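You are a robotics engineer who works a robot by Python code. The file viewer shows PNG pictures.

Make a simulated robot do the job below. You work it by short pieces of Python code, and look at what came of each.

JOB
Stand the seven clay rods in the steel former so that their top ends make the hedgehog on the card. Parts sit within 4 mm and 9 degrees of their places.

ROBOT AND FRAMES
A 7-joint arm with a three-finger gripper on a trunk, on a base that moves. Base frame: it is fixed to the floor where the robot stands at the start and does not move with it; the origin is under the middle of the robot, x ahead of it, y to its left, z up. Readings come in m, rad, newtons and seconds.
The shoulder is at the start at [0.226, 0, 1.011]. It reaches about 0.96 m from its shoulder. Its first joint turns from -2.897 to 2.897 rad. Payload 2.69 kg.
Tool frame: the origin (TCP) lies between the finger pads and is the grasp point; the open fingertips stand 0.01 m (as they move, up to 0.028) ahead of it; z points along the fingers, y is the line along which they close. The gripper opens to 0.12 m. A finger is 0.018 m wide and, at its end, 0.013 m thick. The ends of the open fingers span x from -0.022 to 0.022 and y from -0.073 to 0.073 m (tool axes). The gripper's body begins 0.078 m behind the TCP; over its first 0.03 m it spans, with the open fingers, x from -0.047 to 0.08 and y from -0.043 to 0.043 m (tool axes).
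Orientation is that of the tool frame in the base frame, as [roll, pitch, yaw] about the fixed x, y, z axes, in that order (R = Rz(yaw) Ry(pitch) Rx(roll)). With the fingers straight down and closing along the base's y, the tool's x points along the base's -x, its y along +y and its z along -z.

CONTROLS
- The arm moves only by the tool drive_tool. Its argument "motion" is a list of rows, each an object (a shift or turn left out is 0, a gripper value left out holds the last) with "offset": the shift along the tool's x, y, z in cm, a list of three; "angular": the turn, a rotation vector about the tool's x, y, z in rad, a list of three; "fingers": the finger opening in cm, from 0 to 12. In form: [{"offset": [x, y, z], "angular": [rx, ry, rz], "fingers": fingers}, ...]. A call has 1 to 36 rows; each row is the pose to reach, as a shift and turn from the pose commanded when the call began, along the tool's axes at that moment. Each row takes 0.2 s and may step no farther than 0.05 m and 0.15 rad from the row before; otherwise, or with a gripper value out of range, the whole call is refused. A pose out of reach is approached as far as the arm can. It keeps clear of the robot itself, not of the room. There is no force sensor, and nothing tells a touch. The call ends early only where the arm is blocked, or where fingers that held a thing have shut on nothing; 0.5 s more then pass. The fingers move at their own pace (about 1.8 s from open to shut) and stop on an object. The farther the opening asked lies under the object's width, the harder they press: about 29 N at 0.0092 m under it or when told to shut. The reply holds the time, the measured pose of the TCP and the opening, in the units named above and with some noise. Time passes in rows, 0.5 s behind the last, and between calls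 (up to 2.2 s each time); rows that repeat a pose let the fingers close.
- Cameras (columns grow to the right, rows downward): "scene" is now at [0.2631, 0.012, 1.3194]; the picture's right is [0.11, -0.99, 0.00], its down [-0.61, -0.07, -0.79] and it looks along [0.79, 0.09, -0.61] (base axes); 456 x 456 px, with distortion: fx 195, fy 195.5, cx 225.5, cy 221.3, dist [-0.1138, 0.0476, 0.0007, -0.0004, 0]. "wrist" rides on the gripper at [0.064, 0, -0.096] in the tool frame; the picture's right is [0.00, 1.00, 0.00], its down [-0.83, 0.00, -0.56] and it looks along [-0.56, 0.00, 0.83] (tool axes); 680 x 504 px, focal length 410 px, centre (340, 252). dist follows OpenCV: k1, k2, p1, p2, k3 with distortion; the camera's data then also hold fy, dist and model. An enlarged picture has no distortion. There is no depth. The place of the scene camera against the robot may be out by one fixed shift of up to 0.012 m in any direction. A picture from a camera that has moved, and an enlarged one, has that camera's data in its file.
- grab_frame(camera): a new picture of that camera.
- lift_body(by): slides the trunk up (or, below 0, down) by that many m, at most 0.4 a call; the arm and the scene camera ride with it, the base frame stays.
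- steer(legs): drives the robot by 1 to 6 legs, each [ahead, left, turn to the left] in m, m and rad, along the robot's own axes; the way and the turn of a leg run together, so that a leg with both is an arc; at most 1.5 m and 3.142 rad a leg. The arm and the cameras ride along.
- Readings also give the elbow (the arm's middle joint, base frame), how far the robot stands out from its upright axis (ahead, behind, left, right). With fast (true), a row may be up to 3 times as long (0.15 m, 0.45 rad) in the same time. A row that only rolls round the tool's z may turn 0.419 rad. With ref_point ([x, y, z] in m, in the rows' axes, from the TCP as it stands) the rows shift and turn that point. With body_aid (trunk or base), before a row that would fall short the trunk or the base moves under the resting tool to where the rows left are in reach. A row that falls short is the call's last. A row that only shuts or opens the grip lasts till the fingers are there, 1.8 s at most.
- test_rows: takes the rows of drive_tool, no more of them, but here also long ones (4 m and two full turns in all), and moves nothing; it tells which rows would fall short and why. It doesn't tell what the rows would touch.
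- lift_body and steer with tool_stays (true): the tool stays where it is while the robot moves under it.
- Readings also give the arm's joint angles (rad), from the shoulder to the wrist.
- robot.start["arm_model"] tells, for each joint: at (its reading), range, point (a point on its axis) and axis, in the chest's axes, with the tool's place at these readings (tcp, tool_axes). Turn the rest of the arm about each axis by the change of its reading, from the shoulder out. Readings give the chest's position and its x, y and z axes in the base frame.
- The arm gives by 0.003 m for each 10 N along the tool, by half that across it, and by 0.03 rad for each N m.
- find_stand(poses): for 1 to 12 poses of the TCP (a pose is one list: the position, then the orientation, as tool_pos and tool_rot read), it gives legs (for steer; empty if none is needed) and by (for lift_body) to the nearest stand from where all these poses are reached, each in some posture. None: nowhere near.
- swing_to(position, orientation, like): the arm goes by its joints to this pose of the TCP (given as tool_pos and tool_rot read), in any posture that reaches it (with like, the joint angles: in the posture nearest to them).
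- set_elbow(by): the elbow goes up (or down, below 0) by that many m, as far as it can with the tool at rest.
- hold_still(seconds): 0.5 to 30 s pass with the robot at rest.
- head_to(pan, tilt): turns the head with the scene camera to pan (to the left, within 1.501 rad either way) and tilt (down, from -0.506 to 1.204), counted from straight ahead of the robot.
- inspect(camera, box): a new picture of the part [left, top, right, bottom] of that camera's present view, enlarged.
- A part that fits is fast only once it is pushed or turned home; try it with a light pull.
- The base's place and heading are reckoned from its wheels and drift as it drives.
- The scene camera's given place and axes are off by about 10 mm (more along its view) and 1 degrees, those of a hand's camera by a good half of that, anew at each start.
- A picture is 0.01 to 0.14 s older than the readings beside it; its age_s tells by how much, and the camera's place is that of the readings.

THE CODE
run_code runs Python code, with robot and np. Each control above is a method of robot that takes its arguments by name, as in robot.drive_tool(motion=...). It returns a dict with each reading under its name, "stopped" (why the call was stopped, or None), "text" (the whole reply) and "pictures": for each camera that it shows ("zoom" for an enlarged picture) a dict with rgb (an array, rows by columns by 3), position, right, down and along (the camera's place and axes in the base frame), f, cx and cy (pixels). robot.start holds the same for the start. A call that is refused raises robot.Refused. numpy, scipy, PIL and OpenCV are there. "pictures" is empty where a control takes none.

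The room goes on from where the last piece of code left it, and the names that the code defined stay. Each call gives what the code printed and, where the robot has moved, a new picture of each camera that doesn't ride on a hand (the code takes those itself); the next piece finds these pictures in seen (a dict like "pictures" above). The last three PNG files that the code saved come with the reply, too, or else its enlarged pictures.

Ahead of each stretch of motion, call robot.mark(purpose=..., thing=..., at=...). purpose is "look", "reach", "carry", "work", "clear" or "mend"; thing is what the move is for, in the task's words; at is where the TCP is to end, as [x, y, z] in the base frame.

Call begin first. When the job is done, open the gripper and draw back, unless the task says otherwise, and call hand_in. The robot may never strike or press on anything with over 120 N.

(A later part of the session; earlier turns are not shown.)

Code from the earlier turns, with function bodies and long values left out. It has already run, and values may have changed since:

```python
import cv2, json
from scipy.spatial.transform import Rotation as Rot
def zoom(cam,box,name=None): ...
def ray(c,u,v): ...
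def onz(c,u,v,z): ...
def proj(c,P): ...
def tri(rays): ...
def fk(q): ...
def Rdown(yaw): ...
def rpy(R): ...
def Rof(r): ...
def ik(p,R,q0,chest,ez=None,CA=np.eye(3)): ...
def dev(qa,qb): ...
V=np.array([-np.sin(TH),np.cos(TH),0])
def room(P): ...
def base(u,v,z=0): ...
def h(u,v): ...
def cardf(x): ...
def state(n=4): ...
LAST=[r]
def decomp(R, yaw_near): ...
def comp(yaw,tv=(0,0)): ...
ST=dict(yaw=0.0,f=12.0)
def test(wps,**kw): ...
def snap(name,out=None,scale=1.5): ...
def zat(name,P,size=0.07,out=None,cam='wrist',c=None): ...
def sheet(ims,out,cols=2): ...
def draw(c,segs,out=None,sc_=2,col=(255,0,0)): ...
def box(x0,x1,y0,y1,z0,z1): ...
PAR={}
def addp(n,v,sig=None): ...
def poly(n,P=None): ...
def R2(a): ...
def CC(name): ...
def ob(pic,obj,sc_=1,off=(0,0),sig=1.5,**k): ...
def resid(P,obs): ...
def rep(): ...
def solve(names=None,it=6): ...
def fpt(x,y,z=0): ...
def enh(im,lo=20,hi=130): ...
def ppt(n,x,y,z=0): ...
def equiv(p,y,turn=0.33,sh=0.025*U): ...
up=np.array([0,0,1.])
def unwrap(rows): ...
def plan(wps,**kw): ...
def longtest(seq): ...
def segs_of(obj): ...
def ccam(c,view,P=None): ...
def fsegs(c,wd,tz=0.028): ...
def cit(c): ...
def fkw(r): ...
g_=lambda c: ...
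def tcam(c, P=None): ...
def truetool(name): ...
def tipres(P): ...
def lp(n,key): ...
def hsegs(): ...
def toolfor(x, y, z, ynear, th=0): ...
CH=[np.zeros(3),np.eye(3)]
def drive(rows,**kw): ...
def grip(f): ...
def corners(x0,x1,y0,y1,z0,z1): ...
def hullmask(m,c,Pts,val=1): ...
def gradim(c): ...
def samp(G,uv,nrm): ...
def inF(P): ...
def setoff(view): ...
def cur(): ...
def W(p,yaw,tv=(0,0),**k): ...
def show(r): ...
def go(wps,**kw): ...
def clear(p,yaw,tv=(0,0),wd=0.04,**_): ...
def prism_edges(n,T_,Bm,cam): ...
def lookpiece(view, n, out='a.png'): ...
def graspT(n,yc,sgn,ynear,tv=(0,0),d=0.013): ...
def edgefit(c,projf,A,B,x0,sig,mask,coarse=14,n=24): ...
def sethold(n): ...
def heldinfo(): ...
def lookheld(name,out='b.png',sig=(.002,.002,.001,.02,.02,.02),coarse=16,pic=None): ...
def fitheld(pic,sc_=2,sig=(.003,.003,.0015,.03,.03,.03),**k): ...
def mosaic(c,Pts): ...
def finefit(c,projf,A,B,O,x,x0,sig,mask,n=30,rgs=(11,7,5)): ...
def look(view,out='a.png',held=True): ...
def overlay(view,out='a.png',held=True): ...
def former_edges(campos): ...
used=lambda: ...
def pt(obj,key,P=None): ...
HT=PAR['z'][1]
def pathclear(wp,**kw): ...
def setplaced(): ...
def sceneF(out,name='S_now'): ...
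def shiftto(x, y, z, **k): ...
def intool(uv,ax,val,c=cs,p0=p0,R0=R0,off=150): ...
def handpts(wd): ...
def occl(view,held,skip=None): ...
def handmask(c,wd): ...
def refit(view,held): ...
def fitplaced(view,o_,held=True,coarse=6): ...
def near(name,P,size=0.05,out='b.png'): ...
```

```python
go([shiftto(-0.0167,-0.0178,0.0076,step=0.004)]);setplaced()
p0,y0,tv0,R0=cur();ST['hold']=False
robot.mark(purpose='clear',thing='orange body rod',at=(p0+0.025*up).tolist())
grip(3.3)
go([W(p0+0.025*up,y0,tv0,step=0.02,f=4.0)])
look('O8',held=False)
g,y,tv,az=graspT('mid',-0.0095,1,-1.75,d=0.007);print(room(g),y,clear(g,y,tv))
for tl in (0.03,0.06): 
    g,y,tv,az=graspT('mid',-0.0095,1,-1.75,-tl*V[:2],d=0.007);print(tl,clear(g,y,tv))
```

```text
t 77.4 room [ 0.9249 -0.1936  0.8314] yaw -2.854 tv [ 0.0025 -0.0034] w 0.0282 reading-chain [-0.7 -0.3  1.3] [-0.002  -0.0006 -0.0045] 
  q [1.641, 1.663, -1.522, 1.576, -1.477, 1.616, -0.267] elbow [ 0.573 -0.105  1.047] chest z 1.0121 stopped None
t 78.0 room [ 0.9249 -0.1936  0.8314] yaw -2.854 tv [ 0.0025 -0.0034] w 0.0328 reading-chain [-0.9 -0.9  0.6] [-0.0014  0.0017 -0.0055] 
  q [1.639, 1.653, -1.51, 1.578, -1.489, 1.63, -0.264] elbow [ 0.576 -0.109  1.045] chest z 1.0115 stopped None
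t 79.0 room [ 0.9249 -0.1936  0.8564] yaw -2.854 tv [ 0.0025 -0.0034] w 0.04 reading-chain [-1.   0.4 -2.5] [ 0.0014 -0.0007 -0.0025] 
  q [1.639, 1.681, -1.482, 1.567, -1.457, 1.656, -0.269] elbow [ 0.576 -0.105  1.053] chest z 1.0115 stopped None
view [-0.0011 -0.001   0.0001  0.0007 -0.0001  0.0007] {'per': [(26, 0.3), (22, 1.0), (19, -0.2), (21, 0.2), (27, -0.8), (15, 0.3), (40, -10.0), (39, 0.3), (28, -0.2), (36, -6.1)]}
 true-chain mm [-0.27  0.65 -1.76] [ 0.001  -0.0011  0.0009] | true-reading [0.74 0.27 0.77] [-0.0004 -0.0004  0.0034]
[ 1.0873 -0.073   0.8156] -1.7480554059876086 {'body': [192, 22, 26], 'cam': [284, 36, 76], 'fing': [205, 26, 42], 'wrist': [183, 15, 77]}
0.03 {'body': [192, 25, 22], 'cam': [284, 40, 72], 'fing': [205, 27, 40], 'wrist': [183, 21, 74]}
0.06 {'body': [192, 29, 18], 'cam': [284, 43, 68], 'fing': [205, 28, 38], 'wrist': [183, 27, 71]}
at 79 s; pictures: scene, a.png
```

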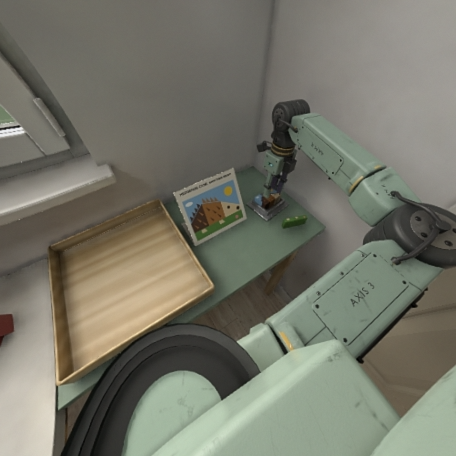

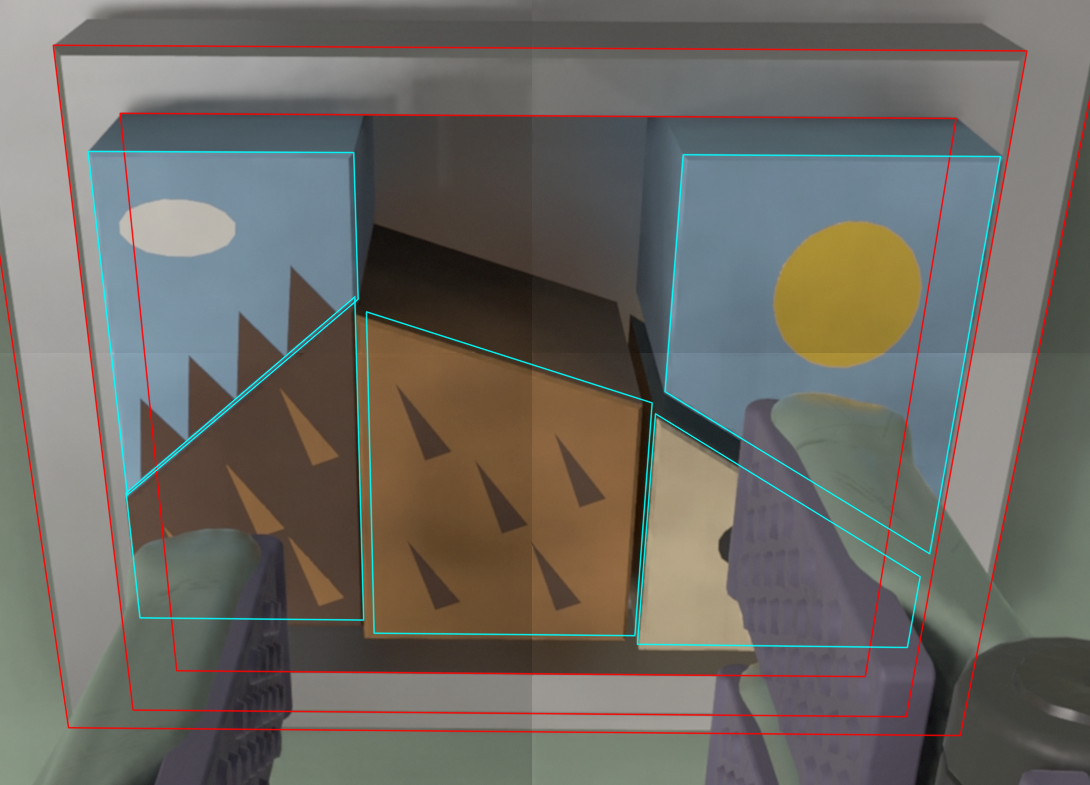

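```python
fitplaced('O8','orange#f',False,14);fitplaced('O8','tan#f',False)
g,y,tv,az=graspT('mid',-0.0095,1,-1.75,d=0.0075);p0,y0,tv0,R0=cur()
wp=[W(base(1.005,-0.188,0.872),y0+0.5),W(base(1.075,-0.14,0.868),y-0.1),W(g+0.026*up,y,f=4.2,step=0.03)]
assert pathclear(wp)>10
robot.mark(purpose='reach',thing='sky rod with the orange spines',at=g.tolist())
go(wp);lookpiece('M1','mid')
```

```text
orange#f [[-16.17, -18.49], [12.21, -18.44], [12.16, 7.77], [-16.23, 16.62]] {'per': [(20, -0.5), (20, 0.6), (20, -0.4), (8, -3.6)]}
tan#f [[12.16, -19.31], [41.59, -19.43], [41.62, -10.93], [12.26, 6.83]] {'per': [(6, 1.8), (6, 0.5), (20, 0.1)]}
11 rows; least clearance mm (right wall, back wall, card) {'body': [69, 22, 25], 'cam': [121, 36, 72], 'fing': [73, 25, 31], 'wrist': [61, 15, 102]}
t 81.6 room [ 1.0873 -0.073   0.8411] yaw -1.748 tv [0. 0.] w 0.04 reading-chain [-1.3 -0.5 -1.9] [ 0.0036  0.003  -0.0055] 
  q [1.206, 1.66, -1.508, 1.405, -1.491, 1.648, -1.108] elbow [ 0.727 -0.083  1.045] chest z 1.0115 stopped None
rod moved by [ 0.0004 -0.0022  0.0005 -0.0005] {'n': 79, 'of': 98, 'rms': 0.53, 'shift': [6.0, 15.0], 'per': [9, 12, 14, 14, 14, 2, 14]}
 true-chain mm [-0.37 -2.93  0.31] [0.0008 0.0006 0.0013] | true-reading [ 0.94 -2.44  2.16] [-0.0028 -0.0024  0.0068]
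at 82 s; pictures: scene, a.png
```

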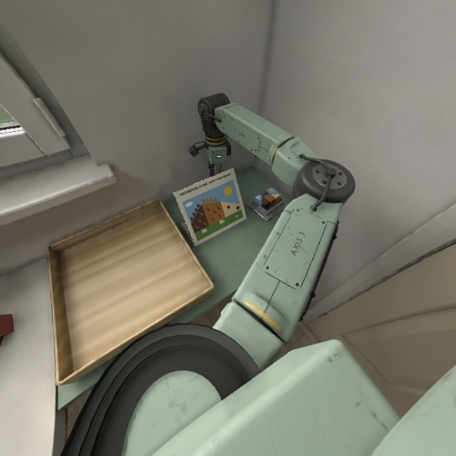

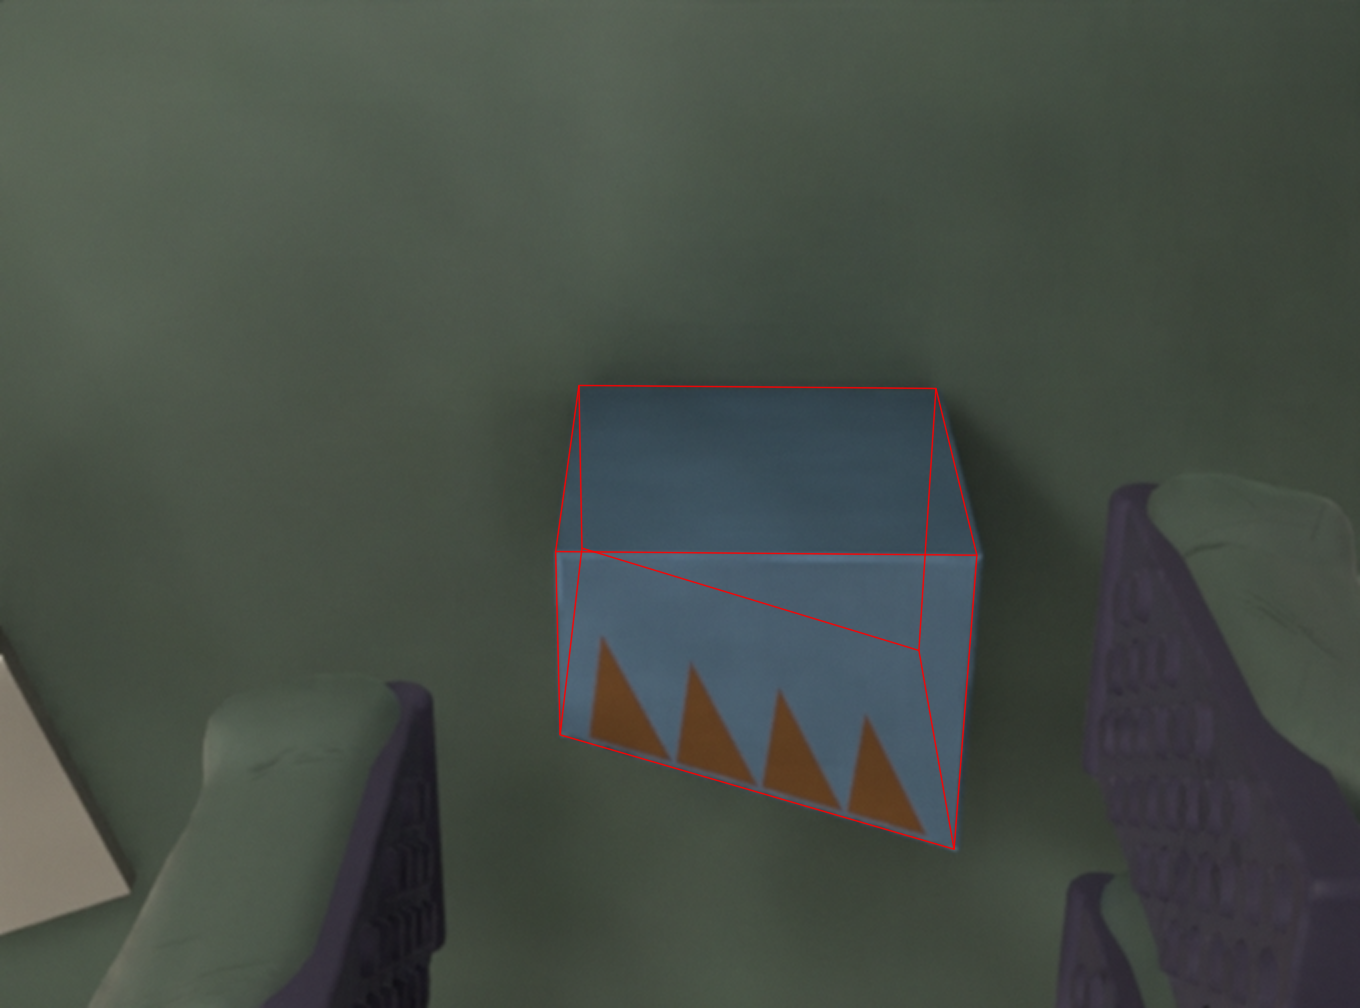

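```python
PAR['sh_mid']=np.array([28.4,13.45,22.25])/1000;PAR['po_orange#f']=np.r_[fpt(-0.0175,-0.0182)[:2],PAR['po_former'][2]]
g,y,tv,az=graspT('mid',-0.0095,1,-1.75,d=0.0075)
go([W(g,y,tv,f=3.5,step=0.013)])
r=grip(2.35);assert 0.027<r['gripper_width']<0.030
sethold('mid');lookheld('M2_h',None);ST['hold']=True
p,y,tv=toolfor(-0.0165,0.0325,0.042,-2.85);p0,y0,tv0,R0=cur()
wp=[W(p0+0.025*up,y0,tv0,step=0.025),W(base(1.07,-0.14,0.872),y0-0.15),W(base(1.0,-0.188,0.878),y+0.4),W(p,y,tv,step=0.03)]
assert pathclear(wp)>10
robot.mark(purpose='carry',thing='sky rod with the orange spines',at=toolfor(-0.0165,0.0316,0.008,-2.85)[0].tolist())
go(wp)
lookheld('M3_h',sig=(.001,.001,.0005,.01,.01,.01),coarse=6);look('M3')
```

```text
t 82.6 room [ 1.0875 -0.0753  0.8151] yaw -1.749 tv [0. 0.] w 0.0347 reading-chain [ 1.5  1.8 -1.6] [ 0.0056  0.0026 -0.005 ] 
  q [1.206, 1.627, -1.536, 1.414, -1.515, 1.614, -1.101] elbow [ 0.727 -0.084  1.033] chest z 1.0115 stopped None
t 83.4 room [ 1.0875 -0.0753  0.8151] yaw -1.749 tv [0. 0.] w 0.0283 reading-chain [1.3 3.1 0.1] [ 0.0056  0.0026 -0.005 ] 
  q [1.206, 1.628, -1.536, 1.414, -1.515, 1.614, -1.101] elbow [ 0.727 -0.084  1.033] chest z 1.0115 stopped None
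held moved [-0.0011 -0.      0.0005 -0.0011 -0.0072  0.0016] {'n': 73, 'of': 98, 'rms': 0.44, 'shift': [0.0, 8.0], 'per': [2, 6, 14, 14, 11, 13, 13]}
 held rot [-0.0011 -0.0072  0.0016] top [[-5.0, -14.3, 21.0], [-13.9, 14.1, 20.9], [8.4, 14.2, 21.1], [8.4, -14.2, 21.1]]
11 rows; least clearance mm (right wall, back wall, card) {'body': [73, 22, 26], 'cam': [121, 36, 76], 'fing': [85, 34, 38], 'wrist': [65, 15, 91]}
t 86.0 room [ 0.953  -0.1902  0.8651] yaw -2.852 tv [ 0.0031 -0.0066] w 0.0283 reading-chain [-0.4  4.3  0.1] [-0.0023  0.0017 -0.0019] 
  q [1.562, 1.698, -1.477, 1.506, -1.449, 1.665, -0.255] elbow [ 0.602 -0.106  1.06 ] chest z 1.0115 stopped None
held moved [-0.0001  0.      0.0002 -0.0005  0.0012  0.0005] {'n': 75, 'of': 98, 'rms': 0.47, 'shift': [0.0, 0.0], 'per': [8, 6, 13, 14, 10, 12, 12]}
 held rot [-0.0016 -0.0061  0.0021] top [[-5.1, -14.3, 21.2], [-13.9, 14.1, 21.1], [8.3, 14.2, 21.2], [8.4, -14.2, 21.2]]
view [-0.0007  0.0001 -0.0011  0.0006 -0.0001  0.0009] {'per': [(20, 0.5), (18, 2.6), (12, 0.0), (17, -1.2), (15, 0.0), (40, 0.0), (39, 0.0), (19, -0.2), (28, -5.7)]}
 true-chain mm [0.27 3.11 0.7 ] [-0.001   0.0016  0.0023] | true-reading [ 0.66 -1.2   0.62] [ 0.0012 -0.      0.0043]
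 bottom corners in former mm [[-19.35, 20.04, 42.54], [9.07, 11.29, 42.57], [9.03, 33.54, 42.56], [-19.37, 33.49, 42.53]] rot [-0.0007 -0.001   0.0018]
at 86 s; pictures: scene, b.png, a.png
```

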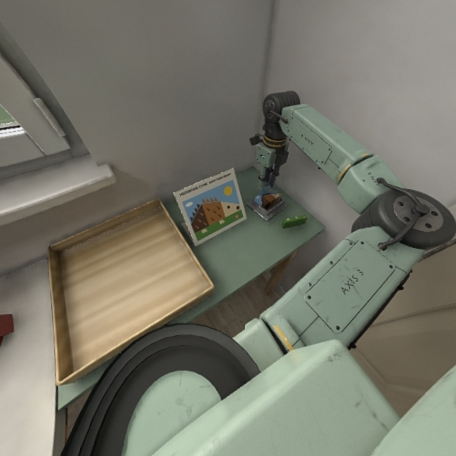

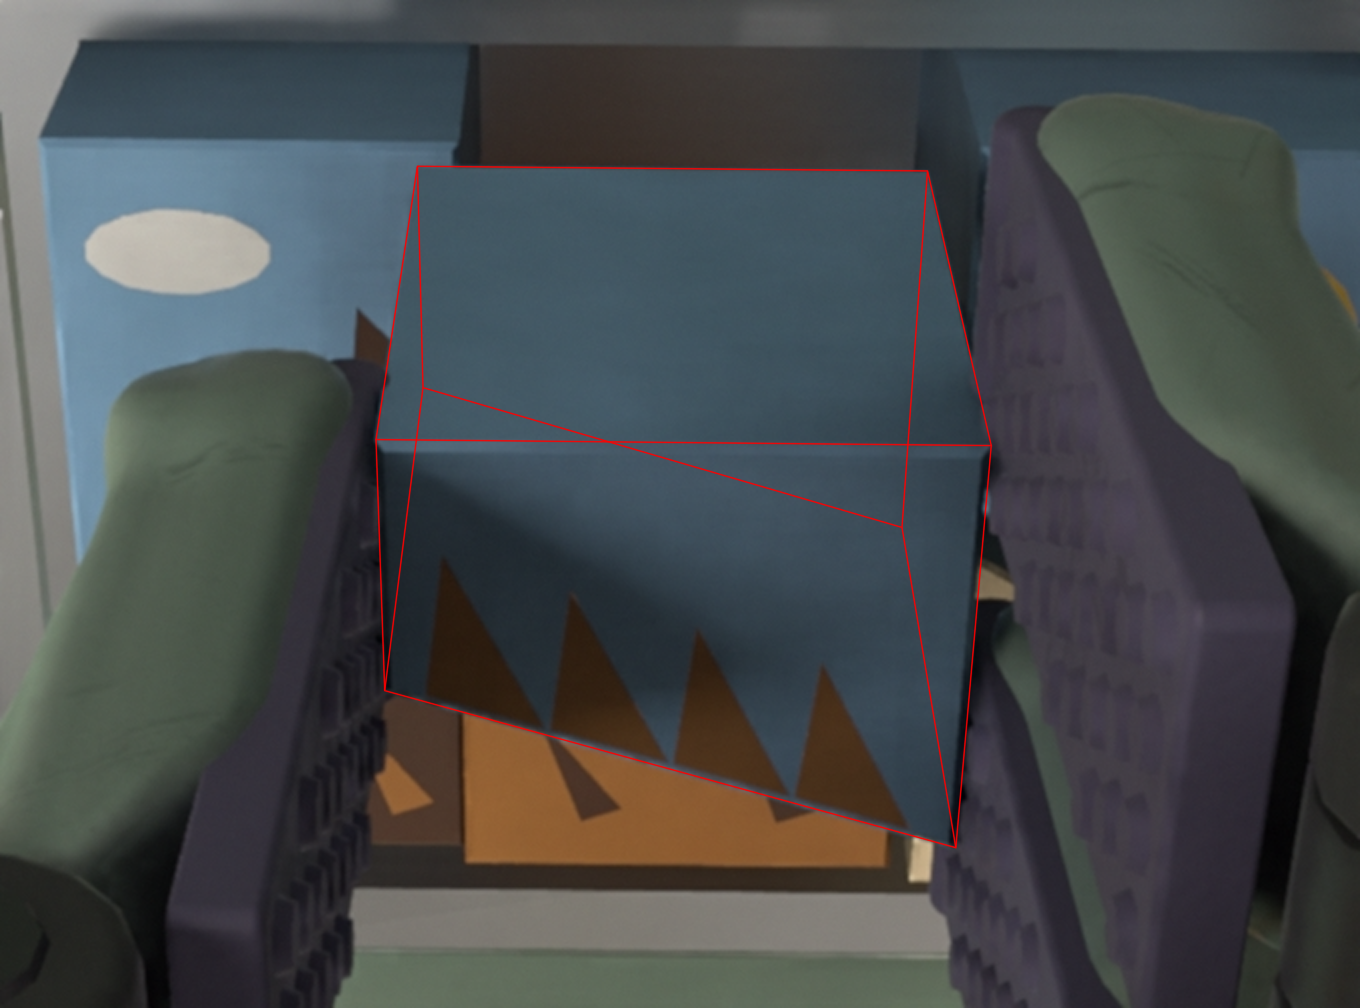

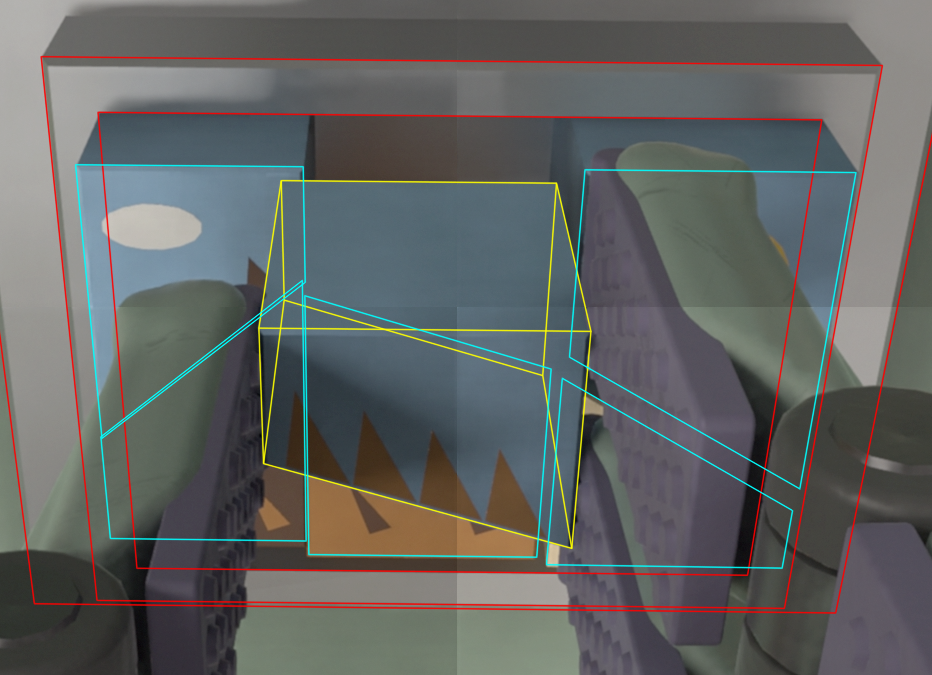

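```python
go([shiftto(-0.0168,0.0322,0.039,step=0.003),shiftto(-0.0168,0.0322,0.0363,step=0.003)])
look('M4',None);near('M4_n',fpt(-0.003,0.028,0.036),0.03)
```

```text
t 87.0 room [ 0.9528 -0.1899  0.8596] yaw -2.849 tv [ 0.0021 -0.005 ] w 0.0283 reading-chain [ 0.5 -0.4 -0.8] [-0.0001  0.0004 -0.0023] 
  q [1.562, 1.691, -1.485, 1.499, -1.456, 1.66, -0.265] elbow [ 0.601 -0.107  1.057] chest z 1.0115 stopped None
view [-0.0007 -0.0007 -0.001   0.0007 -0.0002  0.0006] {'per': [(20, 0.3), (18, 2.3), (11, 0.0), (16, -0.7), (15, 0.0), (40, 0.0), (39, 0.3), (23, -0.2), (27, -5.9)]}
 true-chain mm [ 0.36 -0.13  0.25] [-0.0008 -0.0004  0.0025] | true-reading [-0.11  0.24  1.03] [-0.0007 -0.0008  0.0048]
 bottom corners in former mm [[-16.5, 19.01, 36.52], [11.94, 10.33, 36.58], [11.84, 32.58, 36.57], [-16.56, 32.46, 36.52]] rot [-0.0005 -0.002   0.0043]
at 87 s; pictures: scene, b.png
```

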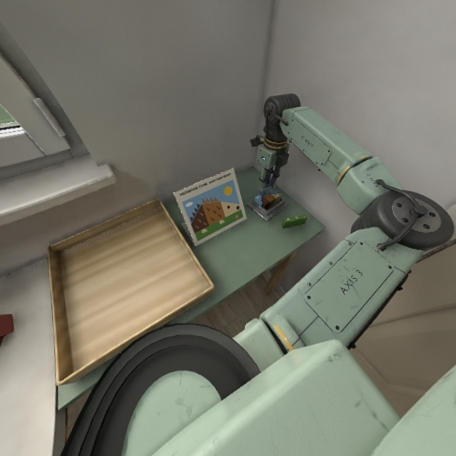

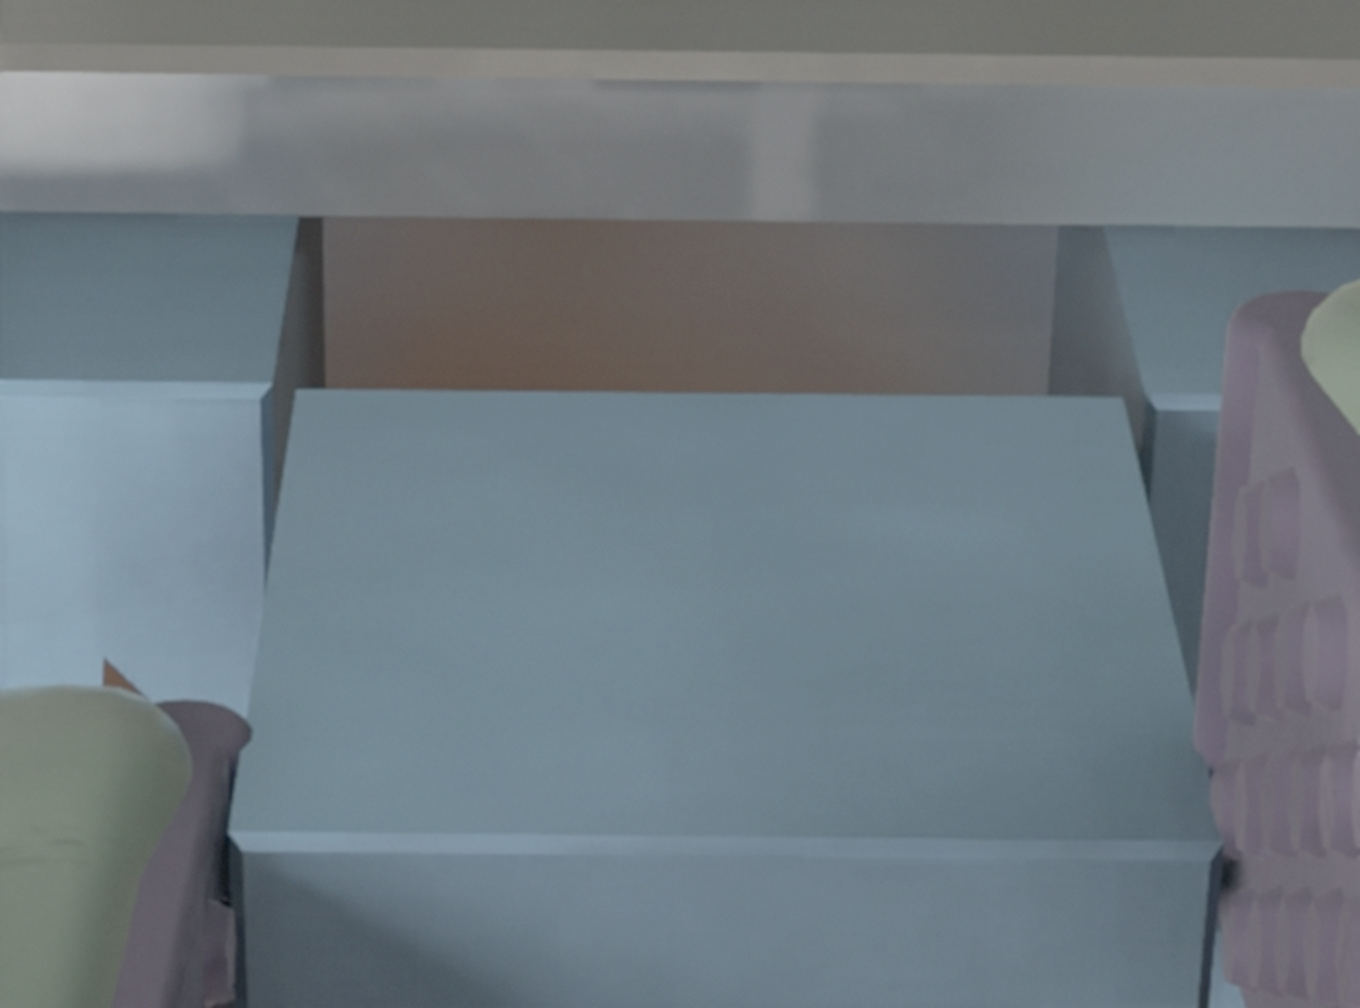

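```python
go([shiftto(-0.0165,0.0324,0.032,step=0.003),shiftto(-0.0165,0.0312,0.0235,step=0.005),shiftto(-0.0165,0.0312,0.0195,step=0.004)])
lookheld('M5_h',None,sig=(.001,.001,.001,.01,.01,.01),coarse=5);look('M5')
```

```text
t 88.5 room [ 0.9518 -0.1903  0.8428] yaw -2.847 tv [ 0.0013 -0.0054] w 0.0283 reading-chain [-0.6 -1.2 -2.3] [ 0.0007  0.0008 -0.0048] 
  q [1.569, 1.669, -1.506, 1.511, -1.477, 1.635, -0.264] elbow [ 0.599 -0.107  1.047] chest z 1.0115 stopped None
held moved [ 0.0001 -0.     -0.0002  0.0029 -0.0011  0.0023] {'n': 84, 'of': 98, 'rms': 0.57, 'shift': [0.0, 0.0], 'per': [12, 9, 14, 14, 10, 12, 13]}
 held rot [ 0.0013 -0.0072  0.0044] top [[-4.9, -14.3, 20.9], [-13.9, 14.1, 20.9], [8.4, 14.2, 21.1], [8.5, -14.2, 21.0]]
view [-0.0003 -0.0011 -0.0002  0.0011 -0.0001  0.0002] {'per': [(20, 0.8), (17, 0.3), (8, 0.0), (14, -0.7), (15, 0.3), (40, 0.0), (39, 0.0), (20, 0.0), (24, -1.2)]}
 true-chain mm [-0.21 -0.52 -0.32] [-0.002   0.0008 -0.0009] | true-reading [0.41 0.73 1.96] [-0.0027 -0.0001  0.0039]
 bottom corners in former mm [[-16.05, 17.36, 19.38], [12.36, 8.6, 19.43], [12.33, 30.85, 19.36], [-16.07, 30.81, 19.34]] rot [-0.003  -0.0007  0.0012]
at 89 s; pictures: scene, a.png
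```

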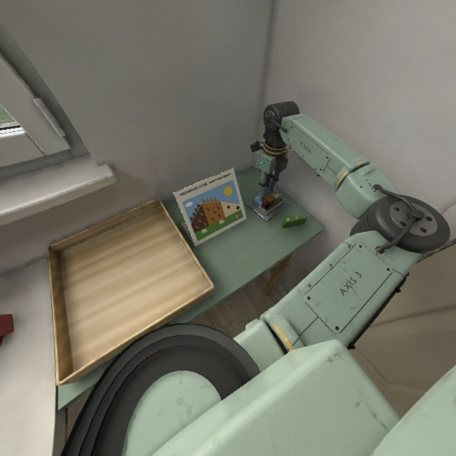

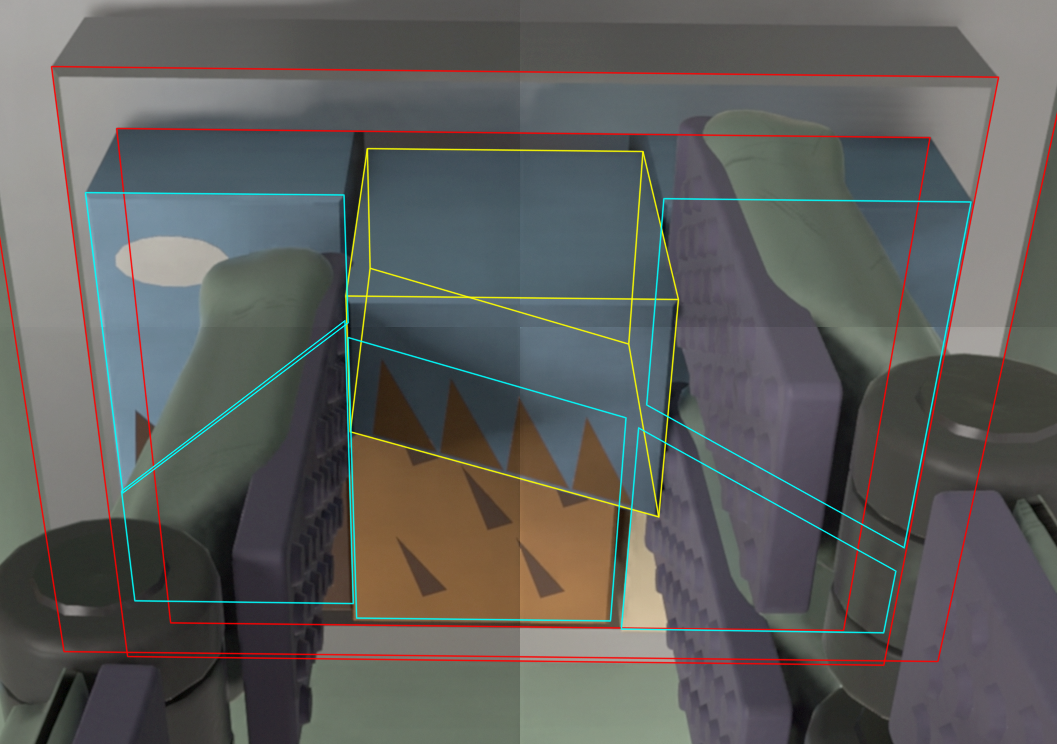

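```python
go([shiftto(-0.0163,0.0309,0.015,step=0.004),shiftto(-0.0166,0.0314,0.0083,step=0.004)])
look('M6')
```

```text
t 89.5 room [ 0.952  -0.1901  0.8314] yaw -2.848 tv [-0.0007 -0.0047] w 0.0283 reading-chain [-0.8  0.5  1.6] [ 0.0027  0.0001 -0.0039] 
  q [1.569, 1.658, -1.518, 1.517, -1.487, 1.623, -0.26] elbow [ 0.599 -0.107  1.046] chest z 1.0116 stopped None
view [-0.0012 -0.0003 -0.001   0.0005 -0.0003  0.0006] {'per': [(18, 0.9), (5, 0.2), (12, -0.8), (1, 0.5), (31, -0.0), (38, 0.2), (5, -0.2), (21, -6.7)]}
 true-chain mm [0.18 0.16 1.68] [0.0009 0.0002 0.0008] | true-reading [ 0.99 -0.33  0.06] [-0.0018  0.0001  0.0048]
 bottom corners in former mm [[-16.75, 18.15, 10.0], [11.67, 9.41, 10.02], [11.62, 31.66, 9.95], [-16.78, 31.6, 9.96]] rot [-0.0029  0.0002  0.0021]
at 90 s; pictures: scene, a.png
```

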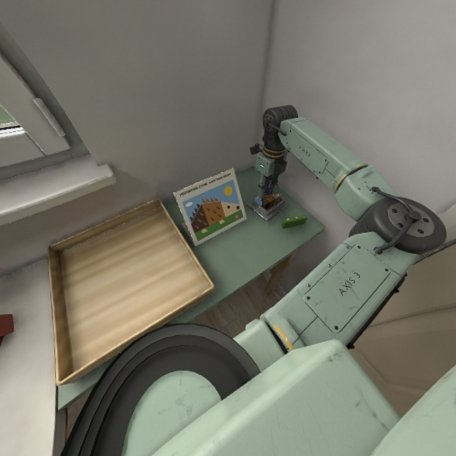

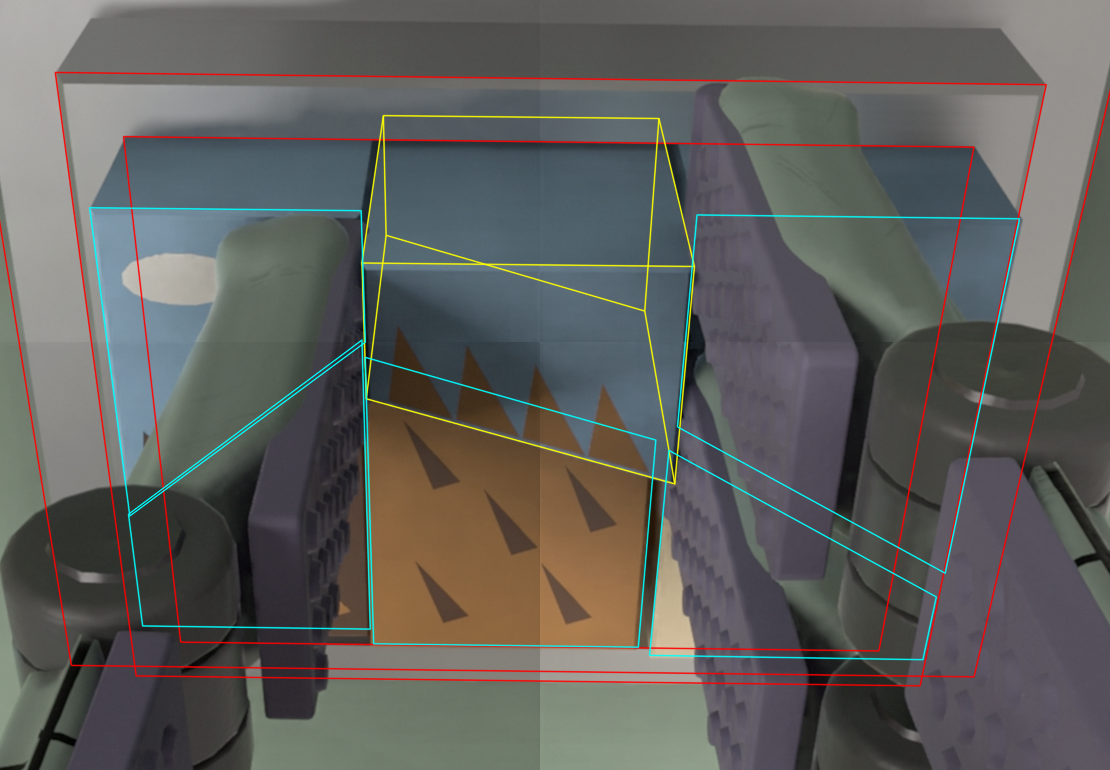

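```python
go([shiftto(-0.0166,0.0315,0.0083,step=0.004)]);setplaced()
p0,y0,tv0,R0=cur();ST['hold']=False
robot.mark(purpose='clear',thing='sky rod with the orange spines',at=(p0+0.025*up).tolist())
grip(3.3)
g,y,tv,az=None,PAR['po_green'][2],np.zeros(2),None
def graspG(d=0.0075): return ppt('green',PAR['sh_green'][0]/2,PAR['sh_green'][1]/2,HT+0.0277-d),PAR['po_green'][2]
PAR['sh_green']=np.array([83.35,13.35,13.35])/1000
g,y=graspG()
wp=[W(p0+0.025*up,y0,tv0,step=0.02),W(base(0.87,-0.195,0.868),y-0.4,f=3.0),W(g+0.026*up,y,f=2.8)]
assert pathclear(wp)>15
robot.mark(purpose='reach',thing='green grass rod',at=g.tolist())
go(wp)
def lookpiece(view,n,out='a.png',size=0.07):
    c=snap(view);ctr=np.mean([pt(n,k+c_) for k in 'tb' for c_ in 'ABCD'],0);z=zat(view+'_'+n,ctr,size,c=CC(view));cc=CC(view+'_'+n)
    m=cv2.dilate(handmask(z,LAST[0]['gripper_width']),np.ones((9,9),np.uint8))
    A,B=prism_edges(n,[pt(n,'t'+k) for k in 'ABCD'],[pt(n,'b'+k) for k in 'ABCD'],cc['position'])
    mv=lambda x,P_:Rot.from_euler('z',x[3]).apply(P_-ctr)+ctr+x[:3]
    x,info=edgefit(z,lambda x,P_:proj(cc,mv(x,P_)),A,B,np.zeros(4),np.array([.003,.003,.0007,.03]),m,coarse=18,n=14)
    print('rod moved by',x,info);o=PAR['po_'+n];PAR['po_'+n]=np.r_[mv(x,np.r_[o[:2],0])[:2],o[2]+x[3]]
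    setoff(view);CH[0][2]-=x[2]
    draw(cc,[s_+x[2]*up for s_ in segs_of(n)],out)
lookpiece('G1','green',size=0.105);sceneF('b.png')
```

```text
t 90.1 room [ 0.9521 -0.1902  0.8314] yaw -2.847 tv [ 0.0002 -0.0045] w 0.0283 reading-chain [-0.9  0.5  1.5] [ 0.0004  0.0005 -0.0048] 
  q [1.567, 1.658, -1.518, 1.517, -1.487, 1.623, -0.26] elbow [ 0.599 -0.107  1.046] chest z 1.0116 stopped None
t 90.7 room [ 0.9521 -0.1902  0.8314] yaw -2.847 tv [ 0.0002 -0.0045] w 0.0331 reading-chain [-0.8  0.5  1.4] [-0.0053  0.0019 -0.0048] 
  q [1.567, 1.658, -1.52, 1.518, -1.489, 1.623, -0.258] elbow [ 0.599 -0.107  1.046] chest z 1.0116 stopped None
11 rows; least clearance mm (right wall, back wall, card) {'body': [55, 173, 57], 'cam': [122, 123, 62], 'fing': [71, 179, 59], 'wrist': [47, 151, 116]}
t 93.3 room [ 0.8115 -0.2093  0.8408] yaw -1.742 tv [0. 0.] w 0.0301 reading-chain [-0.7  1.7 -2.2] [ 0.0082 -0.0051 -0.0091] 
  q [1.929, 1.618, -1.45, 1.763, -1.494, 1.674, -1.473] elbow [ 0.471 -0.09   1.034] chest z 1.0116 stopped None
rod moved by [-0.002  -0.0006 -0.0007  0.0005] {'n': 90, 'of': 98, 'rms': 0.5, 'shift': [-10.0, 5.0], 'per': [6, 14, 14, 14, 14, 14, 14]}
 true-chain mm [-1.43  1.22 -2.02] [ 0.0068 -0.0044 -0.0017] | true-reading [-0.71 -0.49  0.13] [-0.0015  0.0007  0.0075]
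at 93 s; pictures: scene, a.png, b.png
```

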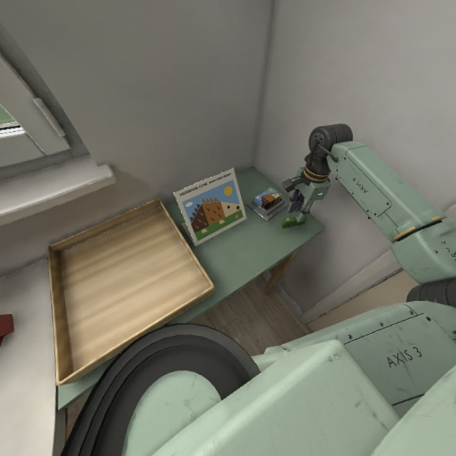

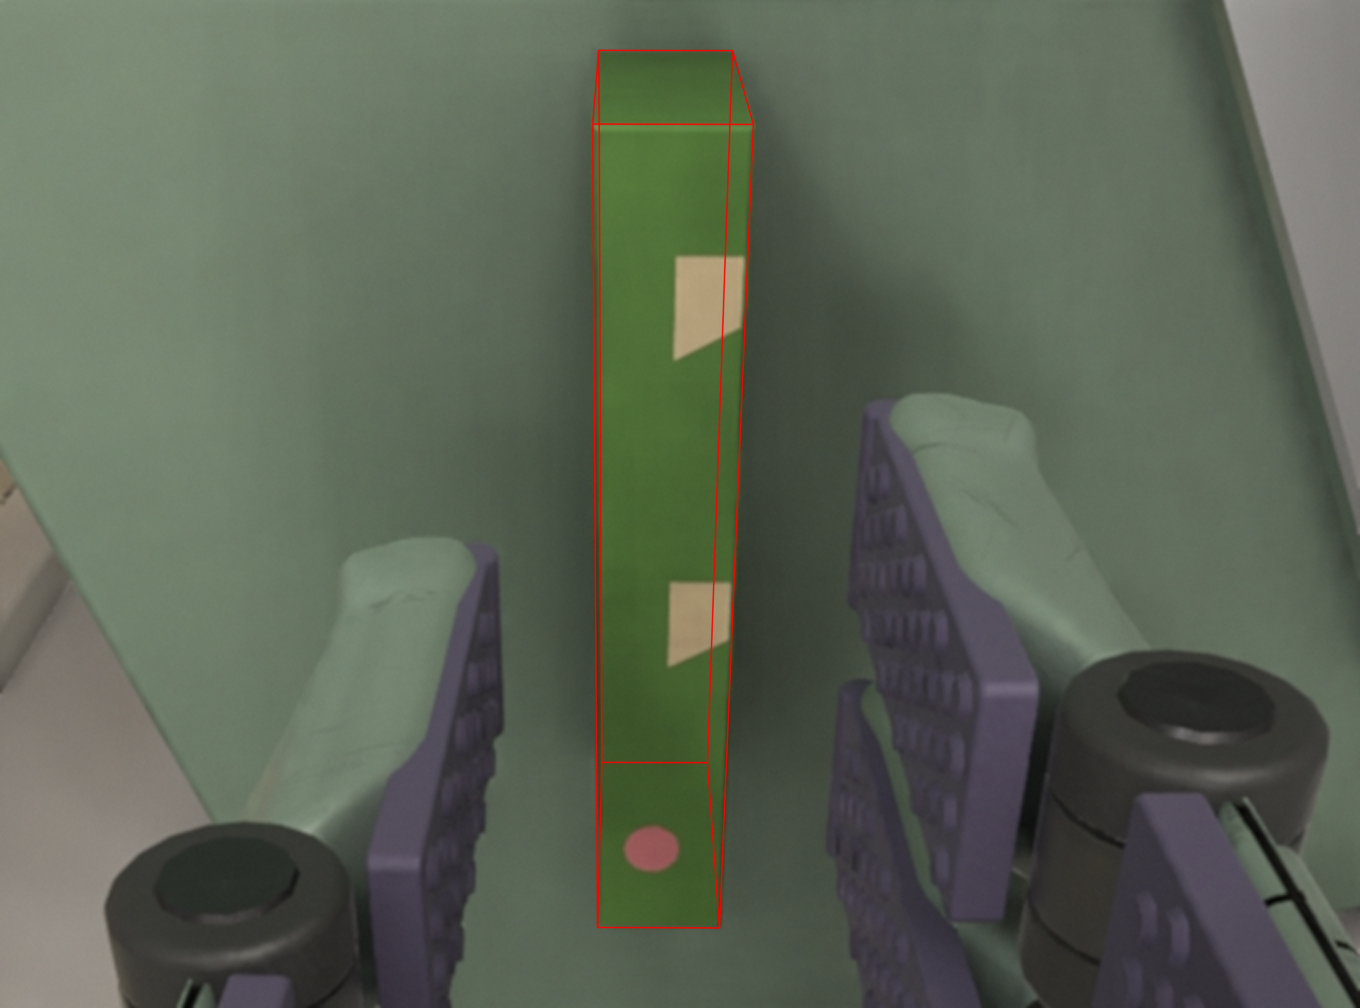

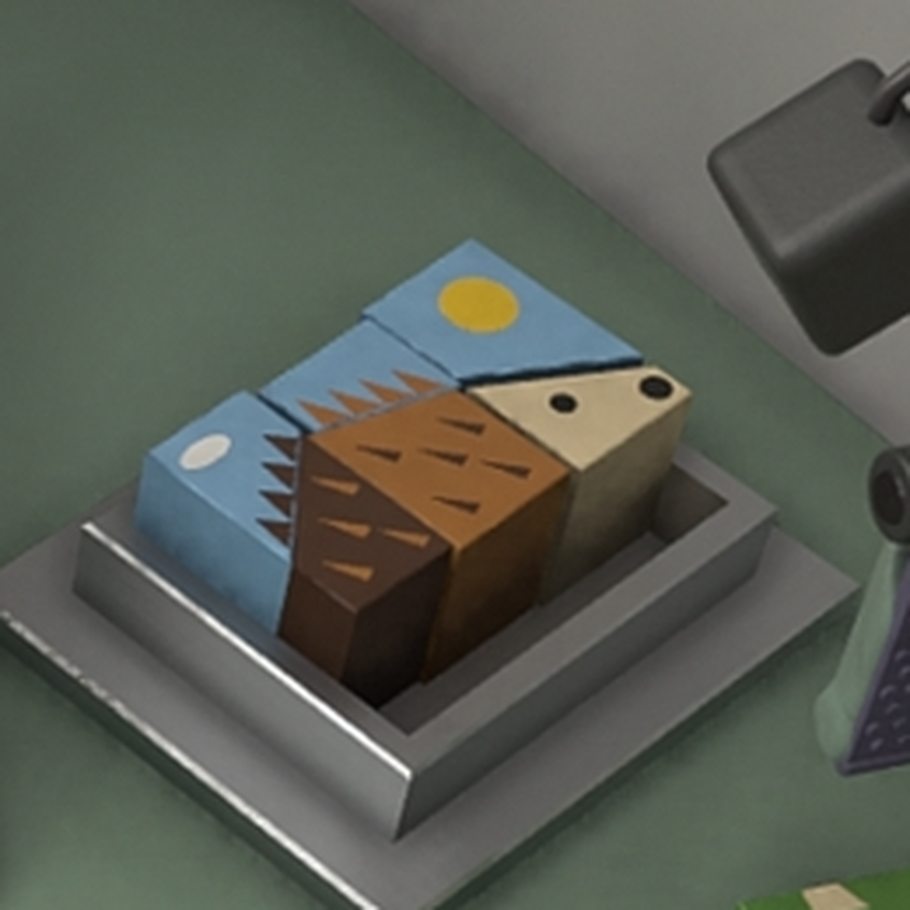

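```python
g,y=graspG(0.008)
go([W(g,y,f=2.0,step=0.013)])
r=grip(0.85);assert 0.0115<r['gripper_width']<0.015
sethold('green');lookheld('G2_h',None);ST['hold']=True
p,y,tv=toolfor(-0.0405,-0.040,0.028,-1.28);p0,y0,tv0,R0=cur()
wp=[W(p0+0.025*up,y0,tv0,step=0.025),W((p0+p)/2*[1,1,0]+[0,0,p[2]+0.004],y-0.1,tv,step=0.03),W(p,y,tv,step=0.025)]
assert pathclear(wp)>10
robot.mark(purpose='carry',thing='green grass rod',at=toolfor(-0.0417,-0.0313,0.008,-1.28)[0].tolist())
go(wp)
lookheld('G3_h',sig=(.001,.001,.0005,.01,.01,.01),coarse=6);look('G3')
```

```text
t 94.5 room [ 0.8094 -0.2096  0.8143] yaw -1.742 tv [0. 0.] w 0.0199 reading-chain [ 0.5  1.  -1. ] [-0.0039  0.0011 -0.0066] 
  q [1.932, 1.592, -1.492, 1.77, -1.538, 1.642, -1.475] elbow [ 0.468 -0.089  1.019] chest z 1.0115 stopped None
t 95.3 room [ 0.8094 -0.2096  0.8143] yaw -1.742 tv [0. 0.] w 0.0136 reading-chain [ 0.5  0.8 -0.8] [-0.0042 -0.0009 -0.0066] 
  q [1.932, 1.592, -1.492, 1.77, -1.538, 1.642, -1.475] elbow [ 0.47  -0.087  1.023] chest z 1.0115 stopped None
held moved [ 0.0008 -0.0001  0.0004 -0.0033  0.0018  0.0033] {'n': 98, 'of': 98, 'rms': 0.47, 'shift': [0.0, 0.0], 'per': [14, 14, 14, 14, 14, 14, 14]}
 held rot [-0.0033  0.0018  0.0033] top [[42.5, -6.6, 20.0], [-40.9, -6.9, 20.2], [-40.9, 6.5, 20.1], [42.4, 6.7, 20.0]]
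7 rows; least clearance mm (right wall, back wall, card) {'body': [55, 217, 98], 'cam': [147, 260, 109], 'fing': [74, 235, 89], 'wrist': [46, 204, 146]}
t 97.2 room [ 0.8969 -0.2015  0.8502] yaw -1.279 tv [-0.0026  0.0026] w 0.0136 reading-chain [ 0.7  0.  -1.2] [-0.0054 -0.0002 -0.0074] 
  q [1.698, 1.632, -1.445, 1.609, -1.511, 1.696, -1.859] elbow [ 0.554 -0.109  1.039] chest z 1.0119 stopped None
held moved [-0.0002  0.     -0.0002 -0.001   0.0147 -0.0002] {'n': 97, 'of': 98, 'rms': 0.63, 'shift': [0.0, 0.0], 'per': [13, 14, 14, 14, 14, 14, 14]}
 held rot [-0.0042  0.0165  0.0031] top [[42.1, -6.6, 19.2], [-41.2, -6.9, 20.6], [-41.2, 6.5, 20.5], [42.1, 6.7, 19.1]]
view [ 0.0002 -0.0014 -0.0021  0.     -0.0001  0.0006] {'per': [(27, -0.0), (1, 1.5), (34, -0.0), (10, -0.8), (40, -10.8), (40, 0.2)]}
 true-chain mm [0.33 0.23 1.19] [-0.0057  0.003  -0.0038] | true-reading [-0.34  0.21  2.37] [-0.0002  0.0032  0.0036]
 bottom corners in former mm [[-40.59, -39.67, 29.86], [42.76, -39.98, 29.01], [42.8, -26.63, 28.96], [-40.54, -26.32, 29.81]] rot [-0.0035  0.0102 -0.0037]
at 97 s; pictures: scene, b.png, a.png
```

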